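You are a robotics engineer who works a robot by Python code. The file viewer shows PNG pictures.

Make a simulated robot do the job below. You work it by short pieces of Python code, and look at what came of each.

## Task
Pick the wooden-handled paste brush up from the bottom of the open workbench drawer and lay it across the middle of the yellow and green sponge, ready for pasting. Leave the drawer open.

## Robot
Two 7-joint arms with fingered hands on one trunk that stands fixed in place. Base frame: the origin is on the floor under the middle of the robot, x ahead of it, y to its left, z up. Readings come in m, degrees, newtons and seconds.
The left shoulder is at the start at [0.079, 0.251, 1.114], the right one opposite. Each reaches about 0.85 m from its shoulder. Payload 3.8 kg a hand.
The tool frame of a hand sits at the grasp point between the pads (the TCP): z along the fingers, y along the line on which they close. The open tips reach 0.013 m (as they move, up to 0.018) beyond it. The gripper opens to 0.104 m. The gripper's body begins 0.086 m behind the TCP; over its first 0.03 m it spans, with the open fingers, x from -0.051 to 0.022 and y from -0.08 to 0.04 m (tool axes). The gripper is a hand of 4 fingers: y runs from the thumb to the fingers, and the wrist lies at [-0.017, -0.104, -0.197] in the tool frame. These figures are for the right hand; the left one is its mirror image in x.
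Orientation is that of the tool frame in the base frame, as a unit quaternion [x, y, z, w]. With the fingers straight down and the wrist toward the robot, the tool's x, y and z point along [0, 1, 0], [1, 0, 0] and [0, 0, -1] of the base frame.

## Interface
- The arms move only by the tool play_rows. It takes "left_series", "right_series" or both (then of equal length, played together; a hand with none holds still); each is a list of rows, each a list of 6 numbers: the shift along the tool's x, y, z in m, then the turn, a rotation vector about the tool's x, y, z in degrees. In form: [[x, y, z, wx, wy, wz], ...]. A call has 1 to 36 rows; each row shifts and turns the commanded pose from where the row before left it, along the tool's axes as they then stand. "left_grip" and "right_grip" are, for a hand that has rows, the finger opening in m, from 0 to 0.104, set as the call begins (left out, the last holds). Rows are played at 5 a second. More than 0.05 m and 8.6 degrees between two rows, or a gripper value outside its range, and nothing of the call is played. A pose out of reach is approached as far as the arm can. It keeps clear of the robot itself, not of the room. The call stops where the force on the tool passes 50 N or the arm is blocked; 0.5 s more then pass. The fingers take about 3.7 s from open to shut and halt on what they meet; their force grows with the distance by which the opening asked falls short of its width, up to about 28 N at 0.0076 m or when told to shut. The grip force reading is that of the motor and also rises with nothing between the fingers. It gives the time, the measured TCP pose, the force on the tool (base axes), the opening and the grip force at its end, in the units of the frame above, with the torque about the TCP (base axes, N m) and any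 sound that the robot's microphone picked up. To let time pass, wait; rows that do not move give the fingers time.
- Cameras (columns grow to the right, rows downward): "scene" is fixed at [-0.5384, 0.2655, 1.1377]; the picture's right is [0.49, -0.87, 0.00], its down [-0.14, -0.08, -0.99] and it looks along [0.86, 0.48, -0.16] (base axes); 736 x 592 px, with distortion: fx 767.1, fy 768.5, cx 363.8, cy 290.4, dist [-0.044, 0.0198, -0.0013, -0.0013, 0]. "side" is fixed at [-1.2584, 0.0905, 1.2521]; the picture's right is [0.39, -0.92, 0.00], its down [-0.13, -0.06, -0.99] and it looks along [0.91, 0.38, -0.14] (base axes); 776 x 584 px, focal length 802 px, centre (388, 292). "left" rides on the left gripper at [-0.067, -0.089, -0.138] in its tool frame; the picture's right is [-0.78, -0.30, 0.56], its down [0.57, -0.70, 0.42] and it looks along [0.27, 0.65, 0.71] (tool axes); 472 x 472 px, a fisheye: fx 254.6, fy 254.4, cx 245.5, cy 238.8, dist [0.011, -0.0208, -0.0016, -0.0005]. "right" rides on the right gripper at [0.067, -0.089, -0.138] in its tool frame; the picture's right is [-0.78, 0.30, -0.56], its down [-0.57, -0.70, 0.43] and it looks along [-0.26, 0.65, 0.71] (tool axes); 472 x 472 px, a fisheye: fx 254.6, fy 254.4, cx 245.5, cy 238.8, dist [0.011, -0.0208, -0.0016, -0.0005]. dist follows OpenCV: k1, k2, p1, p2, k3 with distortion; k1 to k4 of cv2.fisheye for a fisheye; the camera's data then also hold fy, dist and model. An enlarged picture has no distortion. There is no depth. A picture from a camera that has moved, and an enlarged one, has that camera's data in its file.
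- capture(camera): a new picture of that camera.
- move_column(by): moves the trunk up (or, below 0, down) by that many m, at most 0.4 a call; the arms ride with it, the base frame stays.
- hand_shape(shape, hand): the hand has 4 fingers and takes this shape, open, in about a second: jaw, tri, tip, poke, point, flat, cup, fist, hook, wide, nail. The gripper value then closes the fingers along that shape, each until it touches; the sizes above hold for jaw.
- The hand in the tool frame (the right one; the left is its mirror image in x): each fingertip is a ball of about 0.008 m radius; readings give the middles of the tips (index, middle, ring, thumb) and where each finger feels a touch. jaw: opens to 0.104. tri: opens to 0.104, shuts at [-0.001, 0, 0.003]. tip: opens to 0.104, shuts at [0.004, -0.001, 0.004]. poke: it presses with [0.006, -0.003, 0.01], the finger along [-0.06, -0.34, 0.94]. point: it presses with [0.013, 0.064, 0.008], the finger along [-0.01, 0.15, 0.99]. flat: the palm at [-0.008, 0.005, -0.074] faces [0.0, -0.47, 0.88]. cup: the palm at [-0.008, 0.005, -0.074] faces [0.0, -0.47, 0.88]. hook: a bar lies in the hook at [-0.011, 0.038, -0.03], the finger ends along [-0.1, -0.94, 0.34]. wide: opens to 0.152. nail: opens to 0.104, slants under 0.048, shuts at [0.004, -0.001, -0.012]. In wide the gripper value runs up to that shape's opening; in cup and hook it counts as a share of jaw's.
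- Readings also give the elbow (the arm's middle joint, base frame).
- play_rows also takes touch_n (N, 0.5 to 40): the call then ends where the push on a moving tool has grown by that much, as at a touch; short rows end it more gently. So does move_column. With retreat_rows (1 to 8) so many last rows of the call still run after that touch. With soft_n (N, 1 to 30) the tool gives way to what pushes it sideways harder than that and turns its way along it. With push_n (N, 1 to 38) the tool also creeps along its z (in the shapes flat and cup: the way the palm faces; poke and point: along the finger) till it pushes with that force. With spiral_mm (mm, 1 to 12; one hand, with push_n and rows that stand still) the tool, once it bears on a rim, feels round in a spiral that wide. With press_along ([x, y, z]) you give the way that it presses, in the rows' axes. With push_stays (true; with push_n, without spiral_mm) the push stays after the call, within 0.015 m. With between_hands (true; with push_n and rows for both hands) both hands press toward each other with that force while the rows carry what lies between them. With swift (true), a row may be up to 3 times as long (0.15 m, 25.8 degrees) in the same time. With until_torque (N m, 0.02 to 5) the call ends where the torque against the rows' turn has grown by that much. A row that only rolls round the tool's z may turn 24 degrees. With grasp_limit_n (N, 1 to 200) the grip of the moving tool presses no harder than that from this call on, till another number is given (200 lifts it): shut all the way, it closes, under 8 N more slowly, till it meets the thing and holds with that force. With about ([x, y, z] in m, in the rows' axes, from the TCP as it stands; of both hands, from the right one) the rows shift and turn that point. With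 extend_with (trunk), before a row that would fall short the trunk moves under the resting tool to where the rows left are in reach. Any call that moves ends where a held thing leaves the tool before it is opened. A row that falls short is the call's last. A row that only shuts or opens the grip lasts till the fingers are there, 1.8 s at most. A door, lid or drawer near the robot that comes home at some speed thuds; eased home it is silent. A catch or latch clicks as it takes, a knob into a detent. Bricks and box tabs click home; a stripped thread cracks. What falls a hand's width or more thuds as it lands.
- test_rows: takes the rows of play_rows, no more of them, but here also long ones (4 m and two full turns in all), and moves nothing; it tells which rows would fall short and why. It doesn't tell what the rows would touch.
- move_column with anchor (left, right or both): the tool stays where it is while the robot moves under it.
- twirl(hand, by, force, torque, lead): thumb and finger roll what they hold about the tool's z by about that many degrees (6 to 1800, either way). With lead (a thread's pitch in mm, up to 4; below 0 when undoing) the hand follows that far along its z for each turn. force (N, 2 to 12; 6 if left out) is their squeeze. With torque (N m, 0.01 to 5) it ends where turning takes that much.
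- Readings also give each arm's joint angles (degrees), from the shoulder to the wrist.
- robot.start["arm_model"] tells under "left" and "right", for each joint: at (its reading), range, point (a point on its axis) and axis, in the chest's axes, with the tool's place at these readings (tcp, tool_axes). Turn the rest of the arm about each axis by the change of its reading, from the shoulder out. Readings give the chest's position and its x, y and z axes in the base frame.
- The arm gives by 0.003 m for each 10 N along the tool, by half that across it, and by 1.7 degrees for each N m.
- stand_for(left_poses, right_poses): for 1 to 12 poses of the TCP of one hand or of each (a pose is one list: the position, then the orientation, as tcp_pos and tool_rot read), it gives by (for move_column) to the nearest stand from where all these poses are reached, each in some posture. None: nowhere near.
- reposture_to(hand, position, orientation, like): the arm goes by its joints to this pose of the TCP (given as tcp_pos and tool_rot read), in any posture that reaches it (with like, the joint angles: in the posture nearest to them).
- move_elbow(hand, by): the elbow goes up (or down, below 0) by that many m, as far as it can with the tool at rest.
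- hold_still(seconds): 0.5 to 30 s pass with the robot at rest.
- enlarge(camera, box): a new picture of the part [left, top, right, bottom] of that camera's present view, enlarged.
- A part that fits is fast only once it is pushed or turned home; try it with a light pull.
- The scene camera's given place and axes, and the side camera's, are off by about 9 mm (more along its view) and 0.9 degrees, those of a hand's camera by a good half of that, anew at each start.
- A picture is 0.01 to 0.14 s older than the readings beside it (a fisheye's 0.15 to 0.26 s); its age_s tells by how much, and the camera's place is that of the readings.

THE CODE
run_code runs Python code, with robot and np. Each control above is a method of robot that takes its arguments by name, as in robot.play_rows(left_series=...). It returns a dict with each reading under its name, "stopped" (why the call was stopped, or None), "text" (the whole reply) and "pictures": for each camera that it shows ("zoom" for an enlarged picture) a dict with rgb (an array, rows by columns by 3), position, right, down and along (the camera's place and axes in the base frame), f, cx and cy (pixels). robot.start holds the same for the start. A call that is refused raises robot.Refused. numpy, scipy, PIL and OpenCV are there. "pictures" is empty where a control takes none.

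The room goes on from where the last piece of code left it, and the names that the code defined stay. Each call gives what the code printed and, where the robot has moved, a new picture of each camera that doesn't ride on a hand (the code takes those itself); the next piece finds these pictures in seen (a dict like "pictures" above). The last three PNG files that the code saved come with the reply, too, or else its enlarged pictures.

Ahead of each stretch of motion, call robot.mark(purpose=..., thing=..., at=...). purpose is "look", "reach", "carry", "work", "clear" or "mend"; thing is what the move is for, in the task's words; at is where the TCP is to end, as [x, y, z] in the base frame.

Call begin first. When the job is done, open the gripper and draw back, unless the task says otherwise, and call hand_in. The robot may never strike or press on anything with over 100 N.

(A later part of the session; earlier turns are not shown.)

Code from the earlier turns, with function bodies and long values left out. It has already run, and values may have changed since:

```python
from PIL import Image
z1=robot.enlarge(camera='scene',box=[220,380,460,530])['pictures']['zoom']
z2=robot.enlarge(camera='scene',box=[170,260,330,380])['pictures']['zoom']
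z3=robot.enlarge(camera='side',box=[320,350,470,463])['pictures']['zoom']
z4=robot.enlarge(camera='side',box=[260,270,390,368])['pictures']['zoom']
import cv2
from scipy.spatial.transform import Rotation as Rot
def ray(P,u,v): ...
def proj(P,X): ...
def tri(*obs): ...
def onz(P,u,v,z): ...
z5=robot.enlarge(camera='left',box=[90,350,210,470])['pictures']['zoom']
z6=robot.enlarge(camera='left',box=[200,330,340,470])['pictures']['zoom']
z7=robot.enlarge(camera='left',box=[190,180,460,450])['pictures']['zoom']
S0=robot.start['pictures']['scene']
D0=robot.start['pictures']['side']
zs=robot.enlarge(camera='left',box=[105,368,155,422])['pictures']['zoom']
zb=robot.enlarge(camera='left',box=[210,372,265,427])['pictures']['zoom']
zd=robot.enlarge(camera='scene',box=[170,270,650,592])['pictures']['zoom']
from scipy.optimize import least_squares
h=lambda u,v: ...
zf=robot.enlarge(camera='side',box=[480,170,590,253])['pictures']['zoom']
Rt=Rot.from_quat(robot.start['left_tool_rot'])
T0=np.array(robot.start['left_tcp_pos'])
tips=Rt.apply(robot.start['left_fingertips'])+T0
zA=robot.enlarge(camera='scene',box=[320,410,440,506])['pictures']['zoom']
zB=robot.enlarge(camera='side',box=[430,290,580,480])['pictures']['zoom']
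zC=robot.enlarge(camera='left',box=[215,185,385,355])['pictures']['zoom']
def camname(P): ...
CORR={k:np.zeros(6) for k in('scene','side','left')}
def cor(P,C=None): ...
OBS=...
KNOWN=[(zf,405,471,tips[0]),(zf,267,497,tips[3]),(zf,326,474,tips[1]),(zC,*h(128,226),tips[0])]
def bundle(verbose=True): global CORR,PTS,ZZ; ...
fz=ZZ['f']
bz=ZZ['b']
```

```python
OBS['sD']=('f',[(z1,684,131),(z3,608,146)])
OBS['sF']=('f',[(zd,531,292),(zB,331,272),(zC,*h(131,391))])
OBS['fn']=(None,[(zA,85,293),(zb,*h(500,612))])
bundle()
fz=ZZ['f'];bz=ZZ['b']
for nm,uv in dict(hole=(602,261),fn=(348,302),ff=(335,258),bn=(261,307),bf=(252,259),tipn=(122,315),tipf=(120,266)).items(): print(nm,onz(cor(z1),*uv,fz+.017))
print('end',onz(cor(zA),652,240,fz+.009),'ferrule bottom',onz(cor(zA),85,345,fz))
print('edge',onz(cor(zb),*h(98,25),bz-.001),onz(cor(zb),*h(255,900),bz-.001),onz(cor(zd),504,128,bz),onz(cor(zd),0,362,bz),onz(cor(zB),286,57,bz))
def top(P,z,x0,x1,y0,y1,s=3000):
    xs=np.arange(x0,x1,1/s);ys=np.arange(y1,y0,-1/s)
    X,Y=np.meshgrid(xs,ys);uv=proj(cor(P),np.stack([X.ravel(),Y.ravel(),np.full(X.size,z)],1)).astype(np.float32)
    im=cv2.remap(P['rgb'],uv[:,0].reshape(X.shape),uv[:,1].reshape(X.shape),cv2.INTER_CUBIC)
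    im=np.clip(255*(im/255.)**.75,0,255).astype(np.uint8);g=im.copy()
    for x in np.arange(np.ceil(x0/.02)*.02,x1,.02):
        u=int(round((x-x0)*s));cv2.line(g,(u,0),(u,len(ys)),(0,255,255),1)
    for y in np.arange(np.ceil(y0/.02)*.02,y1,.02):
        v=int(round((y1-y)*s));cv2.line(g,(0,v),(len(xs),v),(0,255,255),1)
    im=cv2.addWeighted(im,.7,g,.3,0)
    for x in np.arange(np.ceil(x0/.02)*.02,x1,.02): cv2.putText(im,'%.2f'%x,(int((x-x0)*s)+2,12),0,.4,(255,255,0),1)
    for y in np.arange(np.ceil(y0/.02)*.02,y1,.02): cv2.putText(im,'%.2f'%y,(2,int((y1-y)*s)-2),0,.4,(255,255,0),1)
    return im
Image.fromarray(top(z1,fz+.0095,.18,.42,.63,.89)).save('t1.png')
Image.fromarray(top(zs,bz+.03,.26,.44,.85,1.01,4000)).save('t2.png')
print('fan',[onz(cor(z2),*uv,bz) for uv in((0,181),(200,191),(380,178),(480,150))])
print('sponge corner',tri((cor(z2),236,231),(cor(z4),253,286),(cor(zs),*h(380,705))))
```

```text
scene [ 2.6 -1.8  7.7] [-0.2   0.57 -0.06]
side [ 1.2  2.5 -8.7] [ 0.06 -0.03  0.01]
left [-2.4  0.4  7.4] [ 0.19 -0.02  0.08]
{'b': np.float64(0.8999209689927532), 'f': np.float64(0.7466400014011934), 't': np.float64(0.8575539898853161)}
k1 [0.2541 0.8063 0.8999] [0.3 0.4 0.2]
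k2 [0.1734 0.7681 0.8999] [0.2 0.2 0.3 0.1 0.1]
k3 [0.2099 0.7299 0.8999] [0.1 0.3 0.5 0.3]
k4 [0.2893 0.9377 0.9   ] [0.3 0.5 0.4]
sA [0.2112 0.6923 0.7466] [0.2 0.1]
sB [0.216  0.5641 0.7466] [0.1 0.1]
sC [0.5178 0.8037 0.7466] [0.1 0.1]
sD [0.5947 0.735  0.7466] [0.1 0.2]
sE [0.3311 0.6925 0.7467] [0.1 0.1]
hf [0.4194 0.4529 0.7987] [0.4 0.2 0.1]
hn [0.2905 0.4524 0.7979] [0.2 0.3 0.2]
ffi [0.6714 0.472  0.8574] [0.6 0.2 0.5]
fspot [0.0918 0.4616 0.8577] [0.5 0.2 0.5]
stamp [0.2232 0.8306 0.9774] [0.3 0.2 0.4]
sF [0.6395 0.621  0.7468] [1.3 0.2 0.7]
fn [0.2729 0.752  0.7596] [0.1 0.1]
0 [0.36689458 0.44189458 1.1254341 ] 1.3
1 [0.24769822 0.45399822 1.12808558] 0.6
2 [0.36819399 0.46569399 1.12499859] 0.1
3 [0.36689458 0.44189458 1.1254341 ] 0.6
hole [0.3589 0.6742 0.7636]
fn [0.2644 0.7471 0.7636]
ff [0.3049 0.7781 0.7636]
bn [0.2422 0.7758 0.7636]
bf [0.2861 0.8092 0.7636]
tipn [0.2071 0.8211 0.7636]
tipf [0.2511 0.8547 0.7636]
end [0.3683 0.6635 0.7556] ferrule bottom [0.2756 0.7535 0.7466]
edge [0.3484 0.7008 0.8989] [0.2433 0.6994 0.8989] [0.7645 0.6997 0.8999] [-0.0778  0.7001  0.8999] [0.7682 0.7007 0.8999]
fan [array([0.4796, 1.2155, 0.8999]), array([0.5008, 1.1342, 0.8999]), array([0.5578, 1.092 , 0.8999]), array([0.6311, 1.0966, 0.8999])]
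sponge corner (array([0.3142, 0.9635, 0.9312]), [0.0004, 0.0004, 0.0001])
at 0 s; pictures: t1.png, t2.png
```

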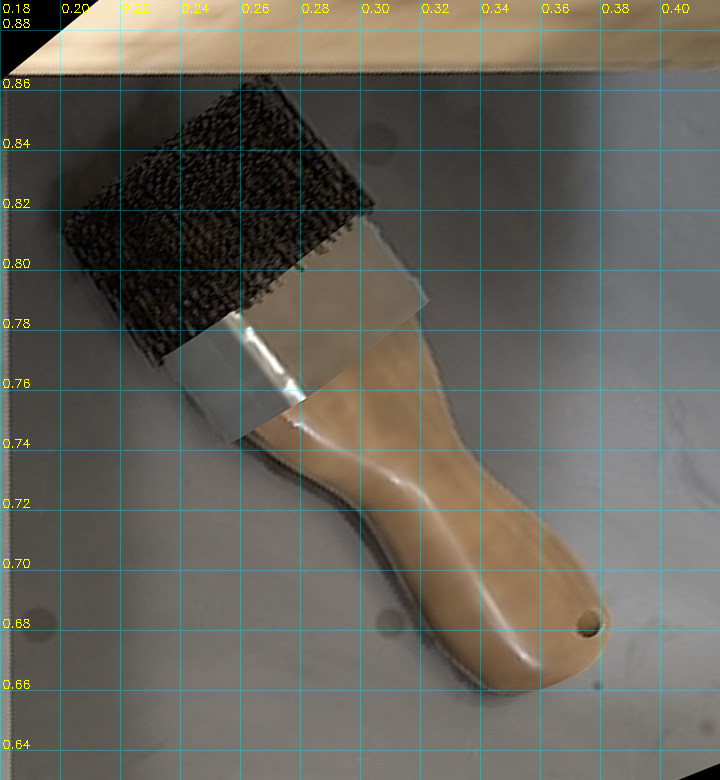

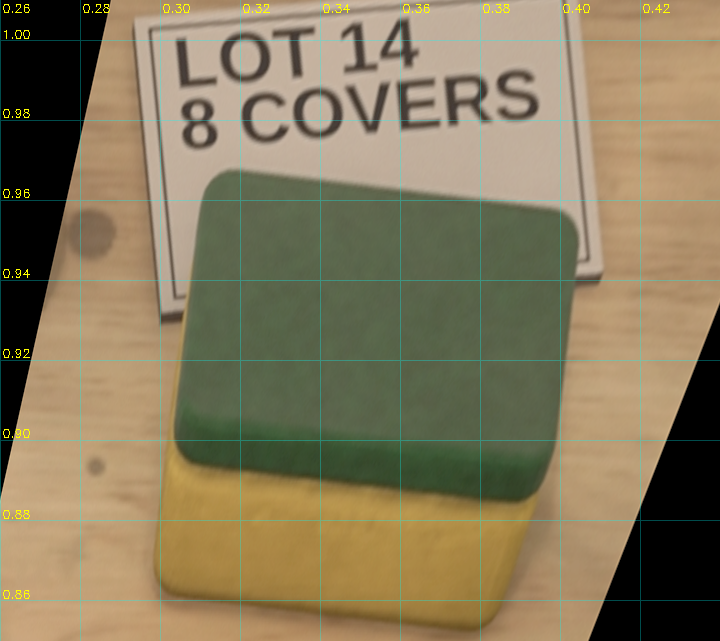

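```python
robot.mark(purpose='reach',thing='wooden-handled paste brush',at=[0.343,0.701,0.758])
r=robot.hand_shape(shape='tip',hand='left');print(r['text'])
h1=robot.enlarge(camera='side',box=[440,105,630,248])['pictures']['zoom']
h2=robot.enlarge(camera='scene',box=[470,0,700,185])['pictures']['zoom']
Image.fromarray(h1['rgb']).save('h1.png');Image.fromarray(h2['rgb']).save('h2.png')
L1=robot.capture(camera='left')['pictures']['left']
Image.fromarray(L1['rgb']).resize((944,944),Image.LANCZOS).save('l1.png')
```

```text
t: 0.9
left_tcp_pos: [0.3085, 0.4528, 1.1294]
left_tool_rot: [0.707, 0.707, -0.001, 0.0]
left_ft_force: [0.3, 0.2, 0.8]
left_moment: [0.03, -0.02, -0.03]
left_width: 0.0979
left_finger_force: 0.2
left_shape: tip
left_fingertips: [[-0.0127, 0.0575, 0.0029], [0.0103, -0.0045, -0.041], [0.03, -0.0077, -0.0488], [-0.0004, -0.0601, 0.0013]]
left_joint angles: [1.8, 78.0, 70.5, 127.4, 99.0, -115.5, 29.1]
left_elbow: [0.0843, 0.5721, 1.0721]
right_tcp_pos: [0.5596, 0.0058, 1.0935]
right_tool_rot: [0.707, 0.707, -0.001, 0.0]
right_ft_force: [-0.1, 0.7, 0.6]
right_moment: [0.01, 0.0, -0.01]
right_width: 0.1038
right_finger_force: 0.0
right_shape: jaw
right_fingertips: [[0.012, 0.0585, 0.0028], [-0.0114, 0.0602, 0.0044], [-0.0343, 0.0593, 0.0006], [0.0004, -0.0594, 0.0014]]
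right_joint angles: [112.6, 12.0, -75.1, 91.1, -113.1, 99.4, -105.9]
right_elbow: [0.3889, -0.2904, 1.201]
trunk travel left (down, up): [-0.267, 0.489]
chest position: [0.0626, 0.0021, 1.1158]
chest axes: [[0.9871, -0.0003, -0.16], [0.0, 1.0, -0.0015], [0.16, 0.0015, 0.9871]]
at 1 s; pictures: scene, side, h1.png, h2.png, l1.png
```

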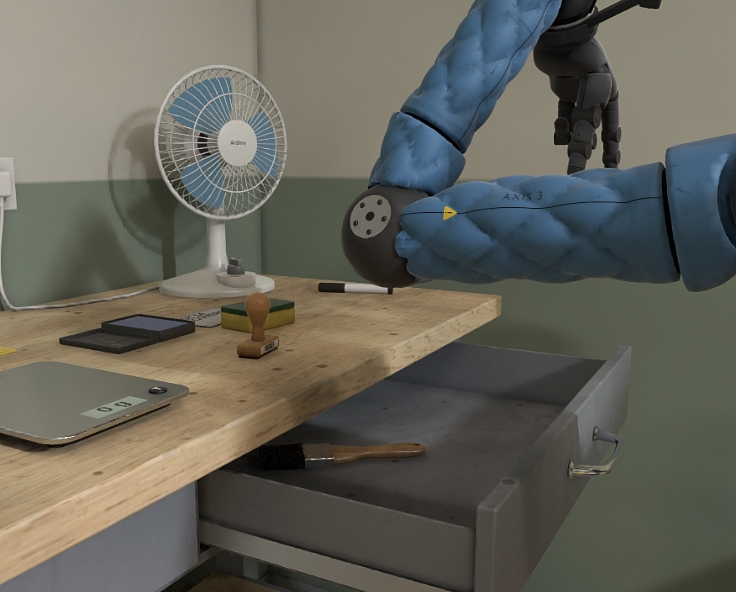

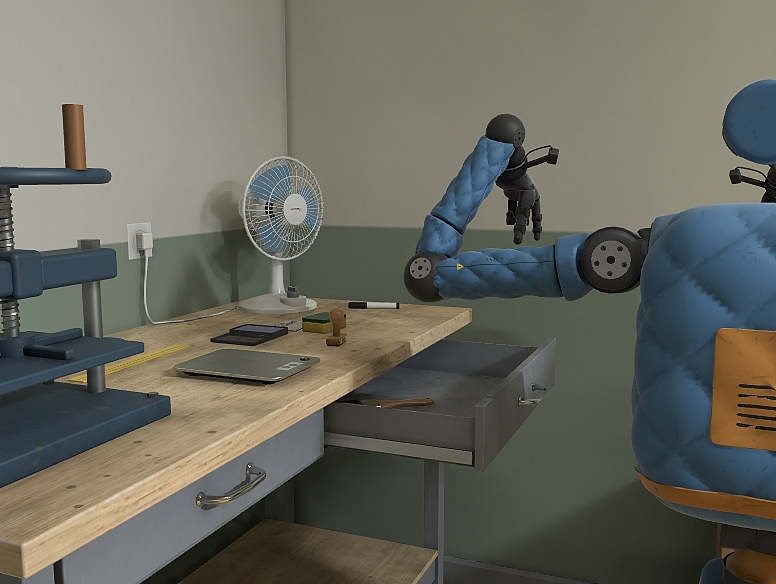

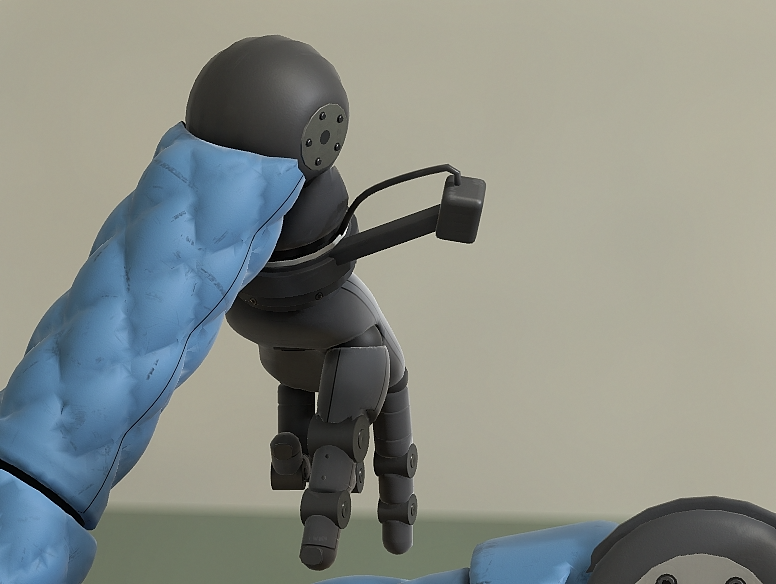

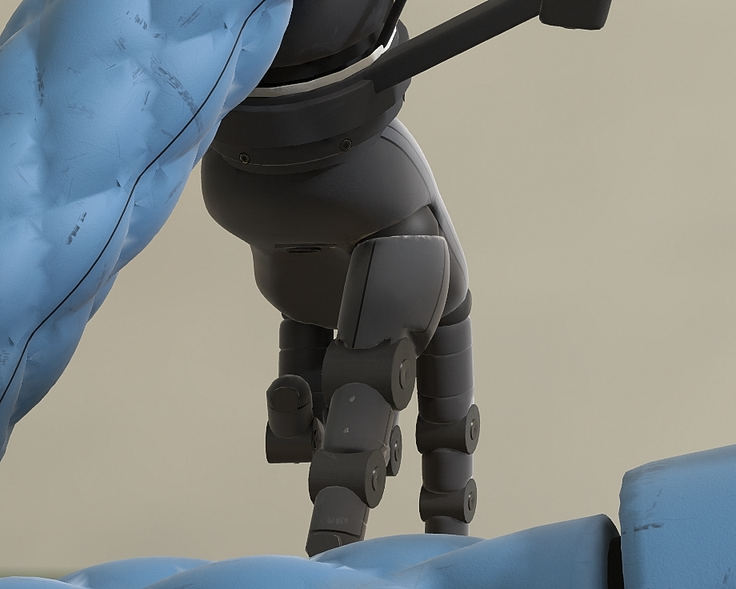

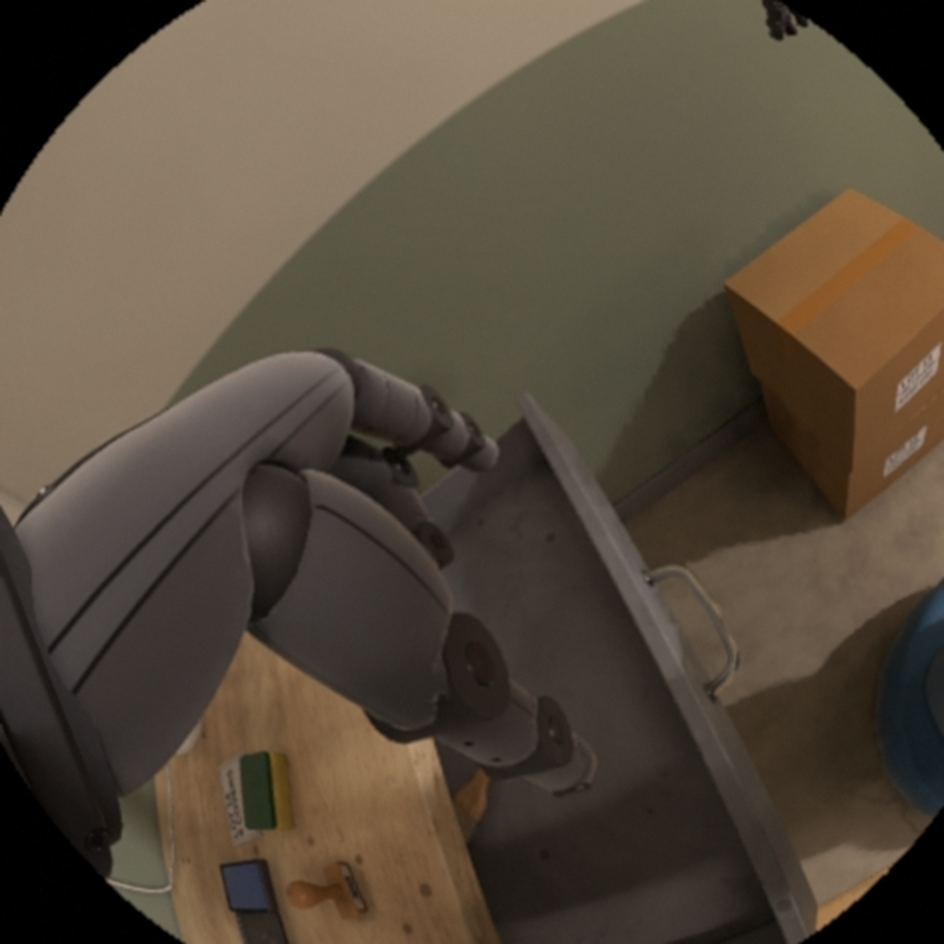

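```python
from scipy.spatial.transform import Slerp
def line(a,b,r,n=5): return [(*(np.array(a)+(np.array(b)-np.array(a))*t),r) for t in np.linspace(0,1,n)]
HS=[]
for x in(-.010,.039):
    HS+=line((x,.03,-.088),(x,-.035,-.119),.013,7)+line((x,.03,-.088),(x,.03,-.04),.012)+line((x,-.035,-.119),(x,-.05,-.10),.013,3)
HS+=line((.017,-.062,-.141),(.017,-.104,-.197),.04,4)
for t in np.linspace(0,2*np.pi,12,endpoint=False):
    HS.append((*(np.array([.017,-.05,-.125])+.03*(np.cos(t)*np.array([1,0,0])+np.sin(t)*np.array([0,.8,-.6]))),.01))
NB=len(HS)
HS+=[(-.071,-.099,-.149,.021),(-.063,-.099,-.17,.004)]
HS=np.array(HS)
def boxd(P,lo,hi):
    q=np.maximum(np.array(lo)-P,P-np.array(hi));return np.linalg.norm(np.maximum(q,0),axis=1)+np.minimum(q.max(1),0)
BOX=dict(bench=([-1,.70,.863],[.77,1.4,.90]),front=([.02,.452,.70],[.675,.472,.858]),stamp=([.195,.81,.9],[.25,.85,.98]),side=([.03,.47,.74],[.05,1,.835]))
def clear(p,R,extra=None):
    S=HS if extra is None else extra
    W=R.apply(S[:,:3])+p
    return {k:round(float((boxd(W,*b)-S[:,3]).min()),3) for k,b in BOX.items()}
IDX=np.array([-.0088,.022,.008]);THB=np.array([0,-.023,.006])
def gframe():
    y=IDX-THB;y/=np.linalg.norm(y);z=np.array([0,0,1.]);z=z-y*(y@z);z/=np.linalg.norm(z)
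    return Rot.from_matrix(np.stack([np.cross(y,z),y,z],1)),(IDX+THB)/2
def pose(g,psi,th,phi=0):
    ps,t=np.radians([psi,th]);a=np.array([np.cos(ps),np.sin(ps),0]);y=np.array([np.sin(ps),-np.cos(ps),0])
    z=a*np.sin(t)-np.array([0,0,np.cos(t)])
    W=Rot.from_rotvec(-a*np.radians(phi))*Rot.from_matrix(np.stack([np.cross(y,z),y,z],1))
    G,m=gframe();R=W*G.inv();return np.array(g)-R.apply(m),R
END=np.array([.371,.666,0]);PSI=128.;AX=np.array([np.cos(np.radians(PSI)),np.sin(np.radians(PSI)),0])
for s in(.03,.04,.05,.06,.07):
    for th in(30,35,40,45,50,55):
        p,R=pose(END+AX*s+[0,0,.756],PSI,th)
        print(s,th,clear(p,R),'cam',(R.apply(HS[NB,:3])+p).round(3),'wr',(R.apply([.017,-.104,-.197])+p).round(3))
AM=robot.start['arm_model']['left']
def fk(q,rd):
    T=np.eye(4);pts=[]
    for i in range(7):
        pt=np.array(AM['point'][i]);pts.append(T[:3,:3]@pt+T[:3,3])
        ax=np.array(AM['axis'][i]);Rm=Rot.from_rotvec(ax/np.linalg.norm(ax)*np.radians(q[i]-AM['at'][i])).as_matrix()
        M=np.eye(4);M[:3,:3]=Rm;M[:3,3]=pt-Rm@pt;T=T@M
    C=np.array(rd['chest axes']).T;c=np.array(rd['chest position'])
    return C@(T[:3,:3]@AM['tcp']+T[:3,3])+c,Rot.from_matrix(C@T[:3,:3]@np.array(AM['tool_axes']).T),np.array(pts)@C.T+c
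a,b,c=fk(r['left_joint angles'],r);print(a,b.as_quat(),c.round(3))
```

```text
0.03 30 {'bench': -0.009, 'front': 0.023, 'stamp': 0.151, 'side': 0.249} cam [0.373 0.516 0.846] wr [0.323 0.541 0.929]
0.03 35 {'bench': -0.001, 'front': 0.018, 'stamp': 0.155, 'side': 0.255} cam [0.377 0.511 0.832] wr [0.332 0.53  0.92 ]
0.03 40 {'bench': 0.005, 'front': 0.013, 'stamp': 0.16, 'side': 0.26} cam [0.381 0.506 0.818] wr [0.341 0.519 0.909]
0.03 45 {'bench': 0.011, 'front': 0.009, 'stamp': 0.165, 'side': 0.265} cam [0.384 0.502 0.804] wr [0.349 0.509 0.898]
0.03 50 {'bench': 0.018, 'front': -0.002, 'stamp': 0.17, 'side': 0.27} cam [0.386 0.499 0.789] wr [0.356 0.499 0.885]
0.03 55 {'bench': 0.023, 'front': -0.017, 'stamp': 0.176, 'side': 0.274} cam [0.388 0.498 0.774] wr [0.362 0.491 0.871]
0.04 30 {'bench': -0.013, 'front': 0.031, 'stamp': 0.142, 'side': 0.243} cam [0.367 0.524 0.846] wr [0.317 0.549 0.929]
0.04 35 {'bench': -0.009, 'front': 0.026, 'stamp': 0.146, 'side': 0.249} cam [0.371 0.519 0.832] wr [0.326 0.538 0.92 ]
0.04 40 {'bench': -0.002, 'front': 0.021, 'stamp': 0.151, 'side': 0.254} cam [0.375 0.514 0.818] wr [0.334 0.527 0.909]
0.04 45 {'bench': 0.005, 'front': 0.017, 'stamp': 0.156, 'side': 0.259} cam [0.378 0.51  0.804] wr [0.342 0.517 0.898]
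0.04 50 {'bench': 0.012, 'front': 0.004, 'stamp': 0.161, 'side': 0.264} cam [0.38  0.507 0.789] wr [0.35  0.507 0.885]
0.04 55 {'bench': 0.018, 'front': -0.01, 'stamp': 0.167, 'side': 0.268} cam [0.381 0.505 0.774] wr [0.356 0.499 0.871]
0.05 30 {'bench': -0.014, 'front': 0.039, 'stamp': 0.133, 'side': 0.237} cam [0.361 0.532 0.846] wr [0.311 0.557 0.929]
0.05 35 {'bench': -0.012, 'front': 0.033, 'stamp': 0.138, 'side': 0.243} cam [0.365 0.526 0.832] wr [0.32  0.546 0.92 ]
0.05 40 {'bench': -0.009, 'front': 0.029, 'stamp': 0.142, 'side': 0.248} cam [0.369 0.522 0.818] wr [0.328 0.535 0.909]
0.05 45 {'bench': -0.002, 'front': 0.025, 'stamp': 0.147, 'side': 0.253} cam [0.372 0.518 0.804] wr [0.336 0.525 0.898]
0.05 50 {'bench': 0.006, 'front': 0.011, 'stamp': 0.153, 'side': 0.258} cam [0.374 0.515 0.789] wr [0.344 0.515 0.885]
0.05 55 {'bench': 0.013, 'front': -0.003, 'stamp': 0.158, 'side': 0.262} cam [0.375 0.513 0.774] wr [0.35  0.507 0.871]
0.06 30 {'bench': -0.016, 'front': 0.047, 'stamp': 0.125, 'side': 0.231} cam [0.354 0.54  0.846] wr [0.305 0.565 0.929]
0.06 35 {'bench': -0.015, 'front': 0.041, 'stamp': 0.129, 'side': 0.237} cam [0.359 0.534 0.832] wr [0.314 0.554 0.92 ]
0.06 40 {'bench': -0.011, 'front': 0.037, 'stamp': 0.134, 'side': 0.242} cam [0.363 0.53  0.818] wr [0.322 0.543 0.909]
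0.06 45 {'bench': -0.007, 'front': 0.032, 'stamp': 0.139, 'side': 0.247} cam [0.366 0.526 0.804] wr [0.33  0.532 0.898]
0.06 50 {'bench': -0.001, 'front': 0.018, 'stamp': 0.144, 'side': 0.252} cam [0.368 0.523 0.789] wr [0.337 0.523 0.885]
0.06 55 {'bench': 0.007, 'front': 0.005, 'stamp': 0.149, 'side': 0.256} cam [0.369 0.521 0.774] wr [0.344 0.515 0.871]
0.07 30 {'bench': -0.019, 'front': 0.055, 'stamp': 0.116, 'side': 0.225} cam [0.348 0.548 0.846] wr [0.298 0.573 0.929]
0.07 35 {'bench': -0.015, 'front': 0.049, 'stamp': 0.121, 'side': 0.231} cam [0.353 0.542 0.832] wr [0.307 0.561 0.92 ]
0.07 40 {'bench': -0.013, 'front': 0.044, 'stamp': 0.126, 'side': 0.236} cam [0.356 0.537 0.818] wr [0.316 0.55  0.909]
0.07 45 {'bench': -0.008, 'front': 0.039, 'stamp': 0.13, 'side': 0.241} cam [0.359 0.534 0.804] wr [0.324 0.54  0.898]
0.07 50 {'bench': -0.005, 'front': 0.025, 'stamp': 0.135, 'side': 0.246} cam [0.362 0.531 0.789] wr [0.331 0.531 0.885]
0.07 55 {'bench': 0.002, 'front': 0.012, 'stamp': 0.141, 'side': 0.25} cam [0.363 0.529 0.774] wr [0.338 0.523 0.871]
[0.30579433 0.45149845 1.1308893 ] [ 7.06753429e-01  7.07459922e-01 -7.50266209e-05  2.09643263e-04] [[0.079 0.182 1.114]
 [0.079 0.251 1.114]
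 [0.076 0.346 1.094]
 [0.084 0.572 1.073]
 [0.126 0.557 1.162]
 [0.201 0.468 1.327]
 [0.234 0.468 1.284]]
at 1 s; pictures: none, as the robot has not moved
```

```python
for s in(.025,.03,.04,.05):
  for phi in(-8,0,8):
    out=[]
    for ps in(113,120,128,136,143):
        best=max(((min(c['bench'],c['front']),th,c['bench'],c['front']) for th in range(20,60) for c in [clear(*pose(END+AX*s+[0,0,.756+.022*abs(np.sin(np.radians(phi)))],ps,th,phi))]))
        out.append((ps,best[1],best[2],best[3]))
    print(s,phi,out)
p,R=pose(END+AX*.03+[0,0,.756],128,40,8);print(R.apply(IDX)+p,R.apply(THB)+p)
im=h2['rgb'].copy();im1=h1['rgb'].copy()
Rt=Rot.from_quat(r['left_tool_rot']);T0=np.array(r['left_tcp_pos'])
def drawhand(P,p,R):
    im=P['rgb'].copy();Q=cor(P);W=R.apply(HS[:,:3])+p
    for w,rr,uv in zip(W,HS[:,3],proj(Q,W)):
        cv2.circle(im,(int(uv[0]),int(uv[1])),int(rr*P['f']/((w-Q['position'])@Q['along'])),(255,255,0),1)
    return cv2.addWeighted(im,.35,P['rgb'],.65,0)
Image.fromarray(drawhand(h1,T0,Rt)).save('h1.png')
```

```text
0.025 -8 [(113, 41, 0.011, 0.01), (120, 42, 0.009, 0.009), (128, 46, 0.01, 0.009), (136, 52, 0.013, 0.012), (143, 54, 0.01, 0.012)]
0.025 0 [(113, 38, 0.011, 0.01), (120, 39, 0.01, 0.008), (128, 41, 0.009, 0.008), (136, 45, 0.011, 0.011), (143, 47, 0.01, 0.009)]
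0.025 8 [(113, 36, 0.009, 0.009), (120, 35, 0.008, 0.007), (128, 36, 0.008, 0.007), (136, 39, 0.01, 0.009), (143, 39, 0.009, 0.01)]
0.03 -8 [(113, 44, 0.012, 0.011), (120, 45, 0.01, 0.01), (128, 50, 0.012, 0.01), (136, 53, 0.011, 0.013), (143, 56, 0.009, 0.009)]
0.03 0 [(113, 41, 0.012, 0.011), (120, 42, 0.01, 0.009), (128, 44, 0.01, 0.01), (136, 47, 0.01, 0.009), (143, 48, 0.008, 0.009)]
0.03 8 [(113, 39, 0.01, 0.01), (120, 39, 0.009, 0.008), (128, 40, 0.009, 0.008), (136, 40, 0.008, 0.009), (143, 41, 0.007, 0.007)]
0.04 -8 [(113, 50, 0.015, 0.014), (120, 52, 0.014, 0.013), (128, 54, 0.012, 0.012), (136, 56, 0.009, 0.01), (143, 59, 0.008, 0.008)]
0.04 0 [(113, 47, 0.014, 0.014), (120, 48, 0.012, 0.012), (128, 48, 0.009, 0.011), (136, 49, 0.007, 0.009), (143, 52, 0.006, 0.005)]
0.04 8 [(113, 45, 0.011, 0.011), (120, 44, 0.009, 0.008), (128, 43, 0.007, 0.008), (136, 44, 0.005, 0.004), (143, 45, 0.004, 0.003)]
0.05 -8 [(113, 55, 0.016, 0.015), (120, 55, 0.013, 0.014), (128, 57, 0.011, 0.009), (136, 59, 0.008, 0.008), (143, 59, 0.004, 0.016)]
0.05 0 [(113, 51, 0.014, 0.013), (120, 51, 0.011, 0.009), (128, 51, 0.008, 0.008), (136, 53, 0.005, 0.005), (143, 56, 0.005, 0.004)]
0.05 8 [(113, 48, 0.009, 0.01), (120, 47, 0.007, 0.006), (128, 46, 0.004, 0.006), (136, 47, 0.002, 0.003), (143, 49, 0.002, 0.001)]
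[0.37043743 0.70363102 0.75919374] [0.33462288 0.67564963 0.75280626]
at 1 s; pictures: h1.png
```

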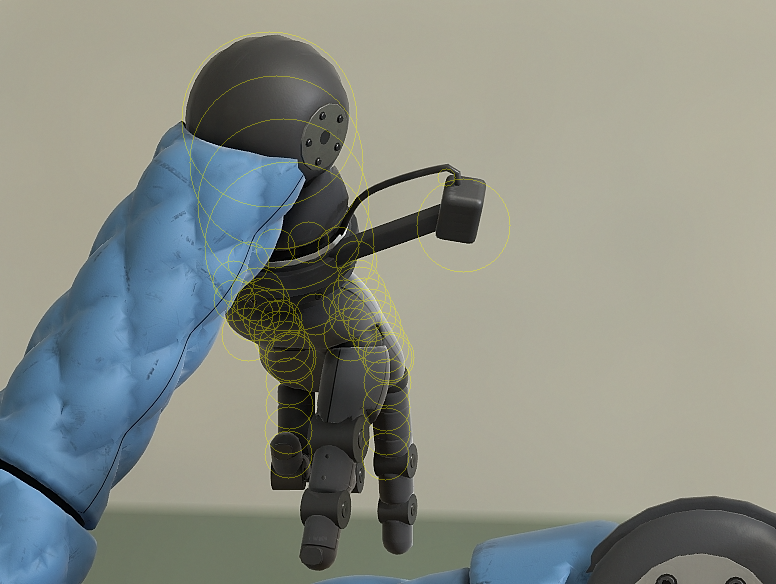

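```python
HS[NB]=(-.070,-.098,-.154,.018)
for z in(.756,.766,.78,.80,.82,.85,.88,.92):
    out=[]
    for th in(20,25,30,35,40,45,50):
        best=max((min(c['bench'],c['front']),round(y,3)) for y in np.arange(.52,.72,.002) for c in [clear(*pose([.36,y,z],123,th,-2))])
        out.append((th,float(best[1]),best[0]))
    print(z,out)
def rows_from(p,R,poses):
    rows=[]
    for q,Q in poses:
        rows.append([*R.inv().apply(q-p),*np.degrees((R.inv()*Q).as_rotvec())]);p,R=q,Q
    return np.array(rows)
def cur(rd): return np.array(rd['left_tcp_pos']),Rot.from_quat(rd['left_tool_rot'])
from scipy.interpolate import PchipInterpolator
def spline(way,n,ease=True):
    way=np.array(way,float)
    d=np.maximum(np.linalg.norm(np.diff(way[:,:3],axis=0),axis=1)/.035,np.linalg.norm(np.diff(way[:,3:],axis=0),axis=1)/6)
    u=np.r_[0,np.cumsum(d)]/d.sum();t=np.arange(1,n+1)/n
    if ease:t=.5*t+.5*(3*t**2-2*t**3)
    return PchipInterpolator(u,way)(t)
def unpose(p,R):
    G,m=gframe();g=p+R.apply(m)
    s=least_squares(lambda a:(pose(g,*a)[1].inv()*R).as_rotvec(),[110,20,0]);return np.r_[g,s.x]
print(unpose(*cur(r)))
```

```text
0.756 [(20, 0.582, 0.016), (25, 0.59, 0.011), (30, 0.672, 0.008), (35, 0.678, 0.008), (40, 0.686, 0.009), (45, 0.692, 0.01), (50, 0.7, 0.011)]
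0.766 [(20, 0.582, 0.023), (25, 0.588, 0.017), (30, 0.596, 0.012), (35, 0.606, 0.008), (40, 0.682, 0.006), (45, 0.688, 0.007), (50, 0.694, 0.008)]
0.78 [(20, 0.584, 0.033), (25, 0.586, 0.027), (30, 0.592, 0.021), (35, 0.6, 0.015), (40, 0.61, 0.01), (45, 0.62, 0.005), (50, 0.688, 0.003)]
0.8 [(20, 0.592, 0.049), (25, 0.59, 0.041), (30, 0.592, 0.034), (35, 0.596, 0.027), (40, 0.6, 0.022), (45, 0.608, 0.017), (50, 0.618, 0.009)]
0.82 [(20, 0.59, 0.062), (25, 0.596, 0.058), (30, 0.596, 0.049), (35, 0.596, 0.041), (40, 0.598, 0.033), (45, 0.6, 0.027), (50, 0.606, 0.022)]
0.85 [(20, 0.572, 0.08), (25, 0.58, 0.076), (30, 0.59, 0.072), (35, 0.598, 0.066), (40, 0.594, 0.058), (45, 0.596, 0.049), (50, 0.596, 0.041)]
0.88 [(20, 0.56, 0.1), (25, 0.564, 0.1), (30, 0.574, 0.096), (35, 0.586, 0.091), (40, 0.592, 0.085), (45, 0.59, 0.076), (50, 0.588, 0.067)]
0.92 [(20, 0.554, 0.124), (25, 0.56, 0.125), (30, 0.566, 0.125), (35, 0.572, 0.125), (40, 0.58, 0.122), (45, 0.58, 0.115), (50, 0.574, 0.107)]
[ 0.3079901   0.4483901   1.12240694 78.93093171 -0.09517804 -2.56155867]
at 1 s; pictures: none, as the robot has not moved
```

```python
import heapq,itertools
def brush_spheres():
    S=[]
    for s,w in[(.008,.003),(.02,.007),(.04,.007),(.08,.003),(.11,.015),(.13,.018),(.15,.018),(.165,.019),(.18,.021),(.2,.021),(.215,.022)]:
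        for k in(-1,1):S.append((s,k*w,0,.0078))
    return np.array(S)
BS=brush_spheres()
def brush_in_tool(p,R):
    N=np.cross([0,0,1],AX);W=END+[0,0,fz+.0078]+BS[:,:1]*AX+BS[:,1:2]*N
    return np.c_[R.inv().apply(W-p),BS[:,3]]
def grid(ys,zs_,pss,ths,phi,BT=None):
    C=np.zeros((len(ys),len(zs_),len(pss),len(ths)))
    S=HS if BT is None else np.r_[HS,BT]
    for k,ps in enumerate(pss):
        for l,th in enumerate(ths):
            p,R=pose([0,0,0],ps,th,phi);W=R.apply(S[:,:3])+p
            Y=ys[:,None,None]+W[:,1];Z=zs_[None,:,None]+W[:,2];c=1
            for b in('bench','front'):
                lo,hi=BOX[b];qy=np.maximum(lo[1]-Y,Y-hi[1]);qz=np.maximum(lo[2]-Z,Z-hi[2])
                d=np.hypot(np.maximum(qy,0),np.maximum(qz,0))+np.minimum(np.maximum(qy,qz),0)-S[:,3]
                c=np.minimum(c,d.min(2))
            if BT is not None: c=np.where(((Z-S[:,3]).min(2)<fz-.001),-1,c)
            C[:,:,k,l]=c
    return C
ys=np.arange(.58,.70,.005);ths=np.arange(5,52,1.)
for z in(.758,.765,.775):
    C=grid(ys,np.array([z]),[123],ths,-2)[:,0,0]
    print(z,[(float(round(y,3)),int(ths[c.argmax()]),float(c.max().round(3))) for y,c in zip(ys,C)][6:])
def search(C,st,goal,cost):
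    D={st:0};pr={};pq=[(0,st)];nb=[(d,np.linalg.norm(d)) for d in itertools.product((-1,0,1),repeat=4) if any(d)]
    while pq:
        c,n=heapq.heappop(pq)
        if c>D[n]:continue
        if goal(n):
            path=[n]
            while n in pr:n=pr[n];path.append(n)
            return path[::-1]
        for d,l in nb:
            m=(n[0]+d[0],n[1]+d[1],n[2]+d[2],n[3]+d[3])
            if min(m)<0 or any(a>=b for a,b in zip(m,C.shape)) or C[m]<=0:continue
            e=c+l*cost(C[m])
            if e<D.get(m,1e18):D[m]=e;pr[m]=n;heapq.heappush(pq,(e,m))
G0=END+AX*.034+[0,0,.756];print(G0)
BT=brush_in_tool(*pose(G0,123,45,-2))
ys=G0[1]-np.arange(0,45)*.004;zs_=.756+np.arange(0,50)*.004;pss=123+np.arange(0,18)*3.;ths=45-np.arange(0,25)*1.5
C=grid(ys,zs_,pss,ths,-2,BT)
path=search(C,(0,0,0,0),lambda n:n[1]==49,lambda c:1+(.02/c)**3)
for n in path[::2]:print(round(ys[n[0]],3),round(zs_[n[1]],3),pss[n[2]],ths[n[3]],C[n].round(3))
```

```text
0.758 [(0.61, 6, 0.033), (0.615, 7, 0.03), (0.62, 9, 0.028), (0.625, 11, 0.026), (0.63, 12, 0.023), (0.635, 14, 0.021), (0.64, 16, 0.018), (0.645, 17, 0.015), (0.65, 19, 0.013), (0.655, 21, 0.011), (0.66, 24, 0.009), (0.665, 26, 0.008), (0.67, 29, 0.007), (0.675, 33, 0.007), (0.68, 37, 0.007), (0.685, 40, 0.008), (0.69, 44, 0.01), (0.695, 49, 0.012)]
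0.765 [(0.61, 8, 0.036), (0.615, 9, 0.033), (0.62, 11, 0.031), (0.625, 13, 0.027), (0.63, 14, 0.024), (0.635, 16, 0.022), (0.64, 18, 0.019), (0.645, 19, 0.016), (0.65, 21, 0.014), (0.655, 23, 0.012), (0.66, 25, 0.009), (0.665, 27, 0.007), (0.67, 30, 0.006), (0.675, 34, 0.006), (0.68, 38, 0.006), (0.685, 42, 0.007), (0.69, 47, 0.008), (0.695, 51, 0.01)]
0.775 [(0.61, 11, 0.039), (0.615, 13, 0.036), (0.62, 15, 0.032), (0.625, 16, 0.029), (0.63, 18, 0.026), (0.635, 19, 0.023), (0.64, 21, 0.02), (0.645, 22, 0.017), (0.65, 24, 0.014), (0.655, 26, 0.011), (0.66, 28, 0.008), (0.665, 30, 0.006), (0.67, 32, 0.004), (0.675, 36, 0.003), (0.68, 41, 0.003), (0.685, 45, 0.004), (0.69, 51, 0.005), (0.695, 51, 0.003)]
[0.35006751 0.69279237 0.756     ]
0.693 0.756 123.0 45.0 0.01
0.689 0.756 129.0 45.0 0.01
0.685 0.756 135.0 45.0 0.011
0.681 0.756 141.0 45.0 0.011
0.673 0.756 147.0 45.0 0.014
0.665 0.76 153.0 45.0 0.017
0.657 0.764 159.0 45.0 0.021
0.649 0.772 165.0 45.0 0.023
0.641 0.78 168.0 45.0 0.028
0.633 0.788 174.0 45.0 0.033
0.629 0.796 174.0 45.0 0.033
0.629 0.804 174.0 45.0 0.033
0.629 0.812 174.0 45.0 0.034
0.629 0.82 174.0 45.0 0.034
0.625 0.828 174.0 45.0 0.036
0.625 0.836 174.0 45.0 0.037
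0.621 0.844 174.0 45.0 0.041
0.617 0.852 174.0 45.0 0.045
0.617 0.86 174.0 45.0 0.045
0.617 0.868 174.0 45.0 0.045
0.617 0.876 174.0 45.0 0.046
0.617 0.884 174.0 45.0 0.047
0.617 0.892 174.0 45.0 0.05
0.617 0.9 174.0 45.0 0.05
0.617 0.908 174.0 45.0 0.051
0.617 0.916 174.0 45.0 0.052
0.617 0.924 174.0 45.0 0.054
0.617 0.932 174.0 45.0 0.058
0.617 0.94 174.0 45.0 0.062
0.617 0.948 174.0 45.0 0.067
at 1 s; pictures: none, as the robot has not moved
```

```python
pss=123-np.arange(0,16)*3.;ths=45-np.arange(0,31)*1.5
C=grid(ys,zs_,pss,ths,-2)
path=search(C,(0,0,0,0),lambda n:n[1]==30,lambda c:1+(.02/c)**3)
for n in path:print(round(ys[n[0]],3),round(zs_[n[1]],3),pss[n[2]],ths[n[3]],C[n].round(3))
for k in range(0,16,2):
    print(pss[k],[(float(round(ys[i],3)),float(ths[C[i,1,k].argmax()]),float(C[i,1,k].max().round(3))) for i in range(0,20,2)])
```

```text
0.693 0.756 123.0 45.0 0.01
0.693 0.756 120.0 45.0 0.011
0.693 0.756 117.0 45.0 0.011
0.693 0.756 114.0 45.0 0.012
0.693 0.756 111.0 45.0 0.013
0.693 0.756 108.0 45.0 0.014
0.693 0.756 105.0 45.0 0.016
0.693 0.756 102.0 45.0 0.018
0.693 0.756 99.0 45.0 0.018
0.689 0.756 96.0 45.0 0.021
0.689 0.756 93.0 45.0 0.023
0.685 0.76 90.0 45.0 0.024
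0.681 0.764 87.0 45.0 0.025
0.677 0.768 84.0 45.0 0.025
0.673 0.772 81.0 45.0 0.026
0.669 0.776 78.0 45.0 0.028
0.665 0.78 78.0 45.0 0.027
0.665 0.784 78.0 45.0 0.027
0.665 0.788 78.0 45.0 0.027
0.665 0.792 78.0 45.0 0.027
0.665 0.796 78.0 45.0 0.027
0.665 0.8 78.0 45.0 0.027
0.665 0.804 78.0 45.0 0.027
0.665 0.808 78.0 45.0 0.027
0.665 0.812 78.0 45.0 0.027
0.665 0.816 78.0 45.0 0.027
0.665 0.82 78.0 45.0 0.027
0.661 0.824 78.0 45.0 0.028
0.661 0.828 78.0 45.0 0.03
0.661 0.832 78.0 45.0 0.031
0.661 0.836 78.0 45.0 0.032
0.661 0.84 78.0 45.0 0.032
0.661 0.844 78.0 45.0 0.033
0.661 0.848 78.0 45.0 0.034
0.661 0.852 78.0 45.0 0.036
0.661 0.856 78.0 45.0 0.037
0.661 0.86 78.0 45.0 0.039
0.661 0.864 78.0 45.0 0.042
0.661 0.868 78.0 45.0 0.044
0.661 0.872 78.0 45.0 0.047
0.661 0.876 78.0 45.0 0.049
123.0 [(0.693, 45.0, 0.007), (0.685, 40.5, 0.008), (0.677, 34.5, 0.007), (0.669, 28.5, 0.007), (0.661, 24.0, 0.008), (0.653, 21.0, 0.012), (0.645, 18.0, 0.016), (0.637, 15.0, 0.02), (0.629, 12.0, 0.024), (0.621, 10.5, 0.028)]
117.0 [(0.693, 45.0, 0.01), (0.685, 39.0, 0.009), (0.677, 33.0, 0.007), (0.669, 28.5, 0.008), (0.661, 24.0, 0.01), (0.653, 21.0, 0.013), (0.645, 18.0, 0.017), (0.637, 15.0, 0.021), (0.629, 12.0, 0.024), (0.621, 10.5, 0.028)]
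111.0 [(0.693, 45.0, 0.012), (0.685, 39.0, 0.011), (0.677, 33.0, 0.009), (0.669, 28.5, 0.01), (0.661, 24.0, 0.011), (0.653, 21.0, 0.015), (0.645, 18.0, 0.018), (0.637, 15.0, 0.022), (0.629, 12.0, 0.025), (0.621, 10.5, 0.029)]
105.0 [(0.693, 45.0, 0.014), (0.685, 40.5, 0.012), (0.677, 34.5, 0.012), (0.669, 28.5, 0.012), (0.661, 24.0, 0.013), (0.653, 21.0, 0.016), (0.645, 18.0, 0.02), (0.637, 15.0, 0.023), (0.629, 12.0, 0.026), (0.621, 10.5, 0.031)]
99.0 [(0.693, 45.0, 0.015), (0.685, 42.0, 0.016), (0.677, 36.0, 0.015), (0.669, 30.0, 0.016), (0.661, 25.5, 0.017), (0.653, 22.5, 0.019), (0.645, 19.5, 0.022), (0.637, 16.5, 0.025), (0.629, 13.5, 0.029), (0.621, 10.5, 0.033)]
93.0 [(0.693, 45.0, 0.017), (0.685, 43.5, 0.022), (0.677, 37.5, 0.02), (0.669, 31.5, 0.019), (0.661, 27.0, 0.021), (0.653, 22.5, 0.022), (0.645, 19.5, 0.025), (0.637, 16.5, 0.029), (0.629, 13.5, 0.032), (0.621, 10.5, 0.035)]
87.0 [(0.693, 45.0, 0.019), (0.685, 45.0, 0.024), (0.677, 40.5, 0.026), (0.669, 34.5, 0.025), (0.661, 30.0, 0.025), (0.653, 25.5, 0.026), (0.645, 21.0, 0.03), (0.637, 18.0, 0.033), (0.629, 15.0, 0.036), (0.621, 12.0, 0.039)]
81.0 [(0.693, 45.0, 0.021), (0.685, 45.0, 0.026), (0.677, 45.0, 0.032), (0.669, 39.0, 0.031), (0.661, 33.0, 0.031), (0.653, 27.0, 0.032), (0.645, 22.5, 0.034), (0.637, 19.5, 0.037), (0.629, 16.5, 0.039), (0.621, 12.0, 0.042)]
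at 1 s; pictures: none, as the robot has not moved
```

```python
w0=unpose(*cur(r))
WA=[w0,[.335,.595,.99,82,26,-2],[.352,.648,.87,85,41,-2]]
full=WA[1:]+[[.355,.667,.785,87,44,-2],[.349,.694,.756,120,46,-2],[.37,.63,.79,168,46,-2],[.37,.62,.99,160,46,-2],[.35,.74,1.01,95,46,-2],[.344,.846,.942,75,46,-2]]
t=robot.test_rows(left_series=rows_from(*cur(r),[pose(w[:3],*w[3:]) for w in full]).tolist());print(t['text'])
def ik(p,R,q0,rd):
    lo,hi=np.array(AM['range']).T
    def f(q):
        a,b,_=fk(q,rd);return np.r_[(a-p)*1000,np.degrees((b.inv()*R).as_rotvec())*3,(q-q0)*.02]
    return least_squares(f,np.clip(q0,lo+.01,hi-.01),bounds=(lo,hi)).x
q=np.array(r['left_joint angles'])
for i,w in enumerate(spline([w0]+full,48,False)):
    q=ik(*pose(w[:3],*w[3:]),q,r)
    if i%3==2:print(w.round(2),q.round(0),fk(q,r)[2][3].round(2))
for w in spline(WA,12):print(w.round(3),clear(*pose(w[:3],*w[3:])))
```

```text
every row is in reach
left fingertips at the last pose, as now bent (base frame): [[0.4, 0.828, 0.949], [0.33, 0.824, 0.988], [0.325, 0.832, 1.006], [0.284, 0.854, 0.943]]
[ 0.32  0.53  1.06 80.28 13.48 -2.17] [  -6.   65.   72.  129.   77. -112.    5.] [0.06 0.56 1.01]
[ 0.34  0.6   0.99 82.   26.03 -2.  ] [-14.  52.  68. 131.  56. -97. -13.] [0.02 0.52 0.95]
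[ 0.35  0.64  0.9  84.24 38.54 -2.  ] [-20.  39.  56. 130.  34. -75. -21.] [-0.02  0.47  0.9 ]
[ 0.35  0.66  0.8  86.39 43.59 -2.  ] [-19.  29.  44. 119.  17. -55. -24.] [-0.03  0.43  0.86]
[ 0.35  0.68  0.77 97.07 45.22 -2.  ] [-11.  24.  40. 114.   1. -56. -19.] [0.   0.4  0.83]
[  0.35   0.69   0.76 117.71  45.99  -2.  ] [  4.  18.  37. 107. -23. -66.  -9.] [0.07 0.37 0.81]
[  0.35   0.68   0.76 138.12  46.    -2.  ] [ 17.  15.  33.  98. -44. -79.   3.] [0.15 0.35 0.81]
[  0.36   0.65   0.77 159.15  46.    -2.  ] [ 30.  14.  30.  86. -60. -94.  15.] [0.21 0.34 0.83]
[  0.37   0.63   0.79 167.99  46.    -2.  ] [  36.   14.   28.   82.  -66. -102.   18.] [0.24 0.34 0.85]
[  0.37   0.62   0.9  165.23  46.    -2.  ] [  42.   17.   25.   94.  -69. -109.    0.] [0.27 0.36 0.87]
[  0.37   0.62   0.99 159.6   46.    -2.  ] [  50.   21.   21.  100.  -69. -112.  -15.] [0.29 0.38 0.91]
[  0.37   0.63   1.   147.75  46.    -2.  ] [  47.   22.   23.  109.  -60. -108.  -24.] [0.28 0.38 0.9 ]
[  0.36   0.66   1.01 129.09  46.    -2.  ] [  42.   23.   32.  118.  -41. -102.  -37.] [0.26 0.39 0.88]
[  0.35   0.7    1.01 108.51  46.    -2.  ] [ 39.  27.  47. 121. -14. -98. -54.] [0.23 0.42 0.88]
[ 0.35  0.76  1.01 90.74 46.   -2.  ] [ 39.  33.  60. 112.  10. -96. -71.] [0.22 0.45 0.9 ]
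[ 0.34  0.85  0.94 75.   46.   -2.  ] [ 36.  42.  73.  84.  29. -86. -95.] [0.19 0.49 0.92]
[ 0.31   0.464  1.113 79.127  2.304 -2.485] {'bench': 0.314, 'front': 0.29, 'stamp': 0.354, 'side': 0.424}
[ 0.314  0.484  1.1   79.413  5.462 -2.388] {'bench': 0.296, 'front': 0.277, 'stamp': 0.335, 'side': 0.413}
[ 0.317  0.507  1.084 79.791  9.182 -2.279] {'bench': 0.273, 'front': 0.261, 'stamp': 0.313, 'side': 0.399}
[ 0.322  0.531  1.064 80.255 13.276 -2.173] {'bench': 0.247, 'front': 0.243, 'stamp': 0.289, 'side': 0.381}
[ 0.326  0.555  1.041 80.794 17.566 -2.082] {'bench': 0.22, 'front': 0.224, 'stamp': 0.265, 'side': 0.358}
[ 0.331  0.577  1.016 81.389 21.889 -2.021] {'bench': 0.192, 'front': 0.206, 'stamp': 0.243, 'side': 0.329}
[ 0.335  0.595  0.989 82.015 26.097 -2.   ] {'bench': 0.163, 'front': 0.188, 'stamp': 0.224, 'side': 0.3}
[ 0.339  0.612  0.962 82.675 30.043 -2.   ] {'bench': 0.135, 'front': 0.171, 'stamp': 0.209, 'side': 0.273}
[ 0.343  0.625  0.935 83.356 33.6   -2.   ] {'bench': 0.107, 'front': 0.147, 'stamp': 0.198, 'side': 0.249}
[ 0.347  0.636  0.909 84.004 36.672 -2.   ] {'bench': 0.083, 'front': 0.113, 'stamp': 0.193, 'side': 0.229}
[ 0.35   0.643  0.887 84.567 39.168 -2.   ] {'bench': 0.063, 'front': 0.085, 'stamp': 0.191, 'side': 0.215}
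[ 0.352  0.648  0.87  85.    41.    -2.   ] {'bench': 0.049, 'front': 0.063, 'stamp': 0.19, 'side': 0.207}
at 1 s; pictures: scene, side
```

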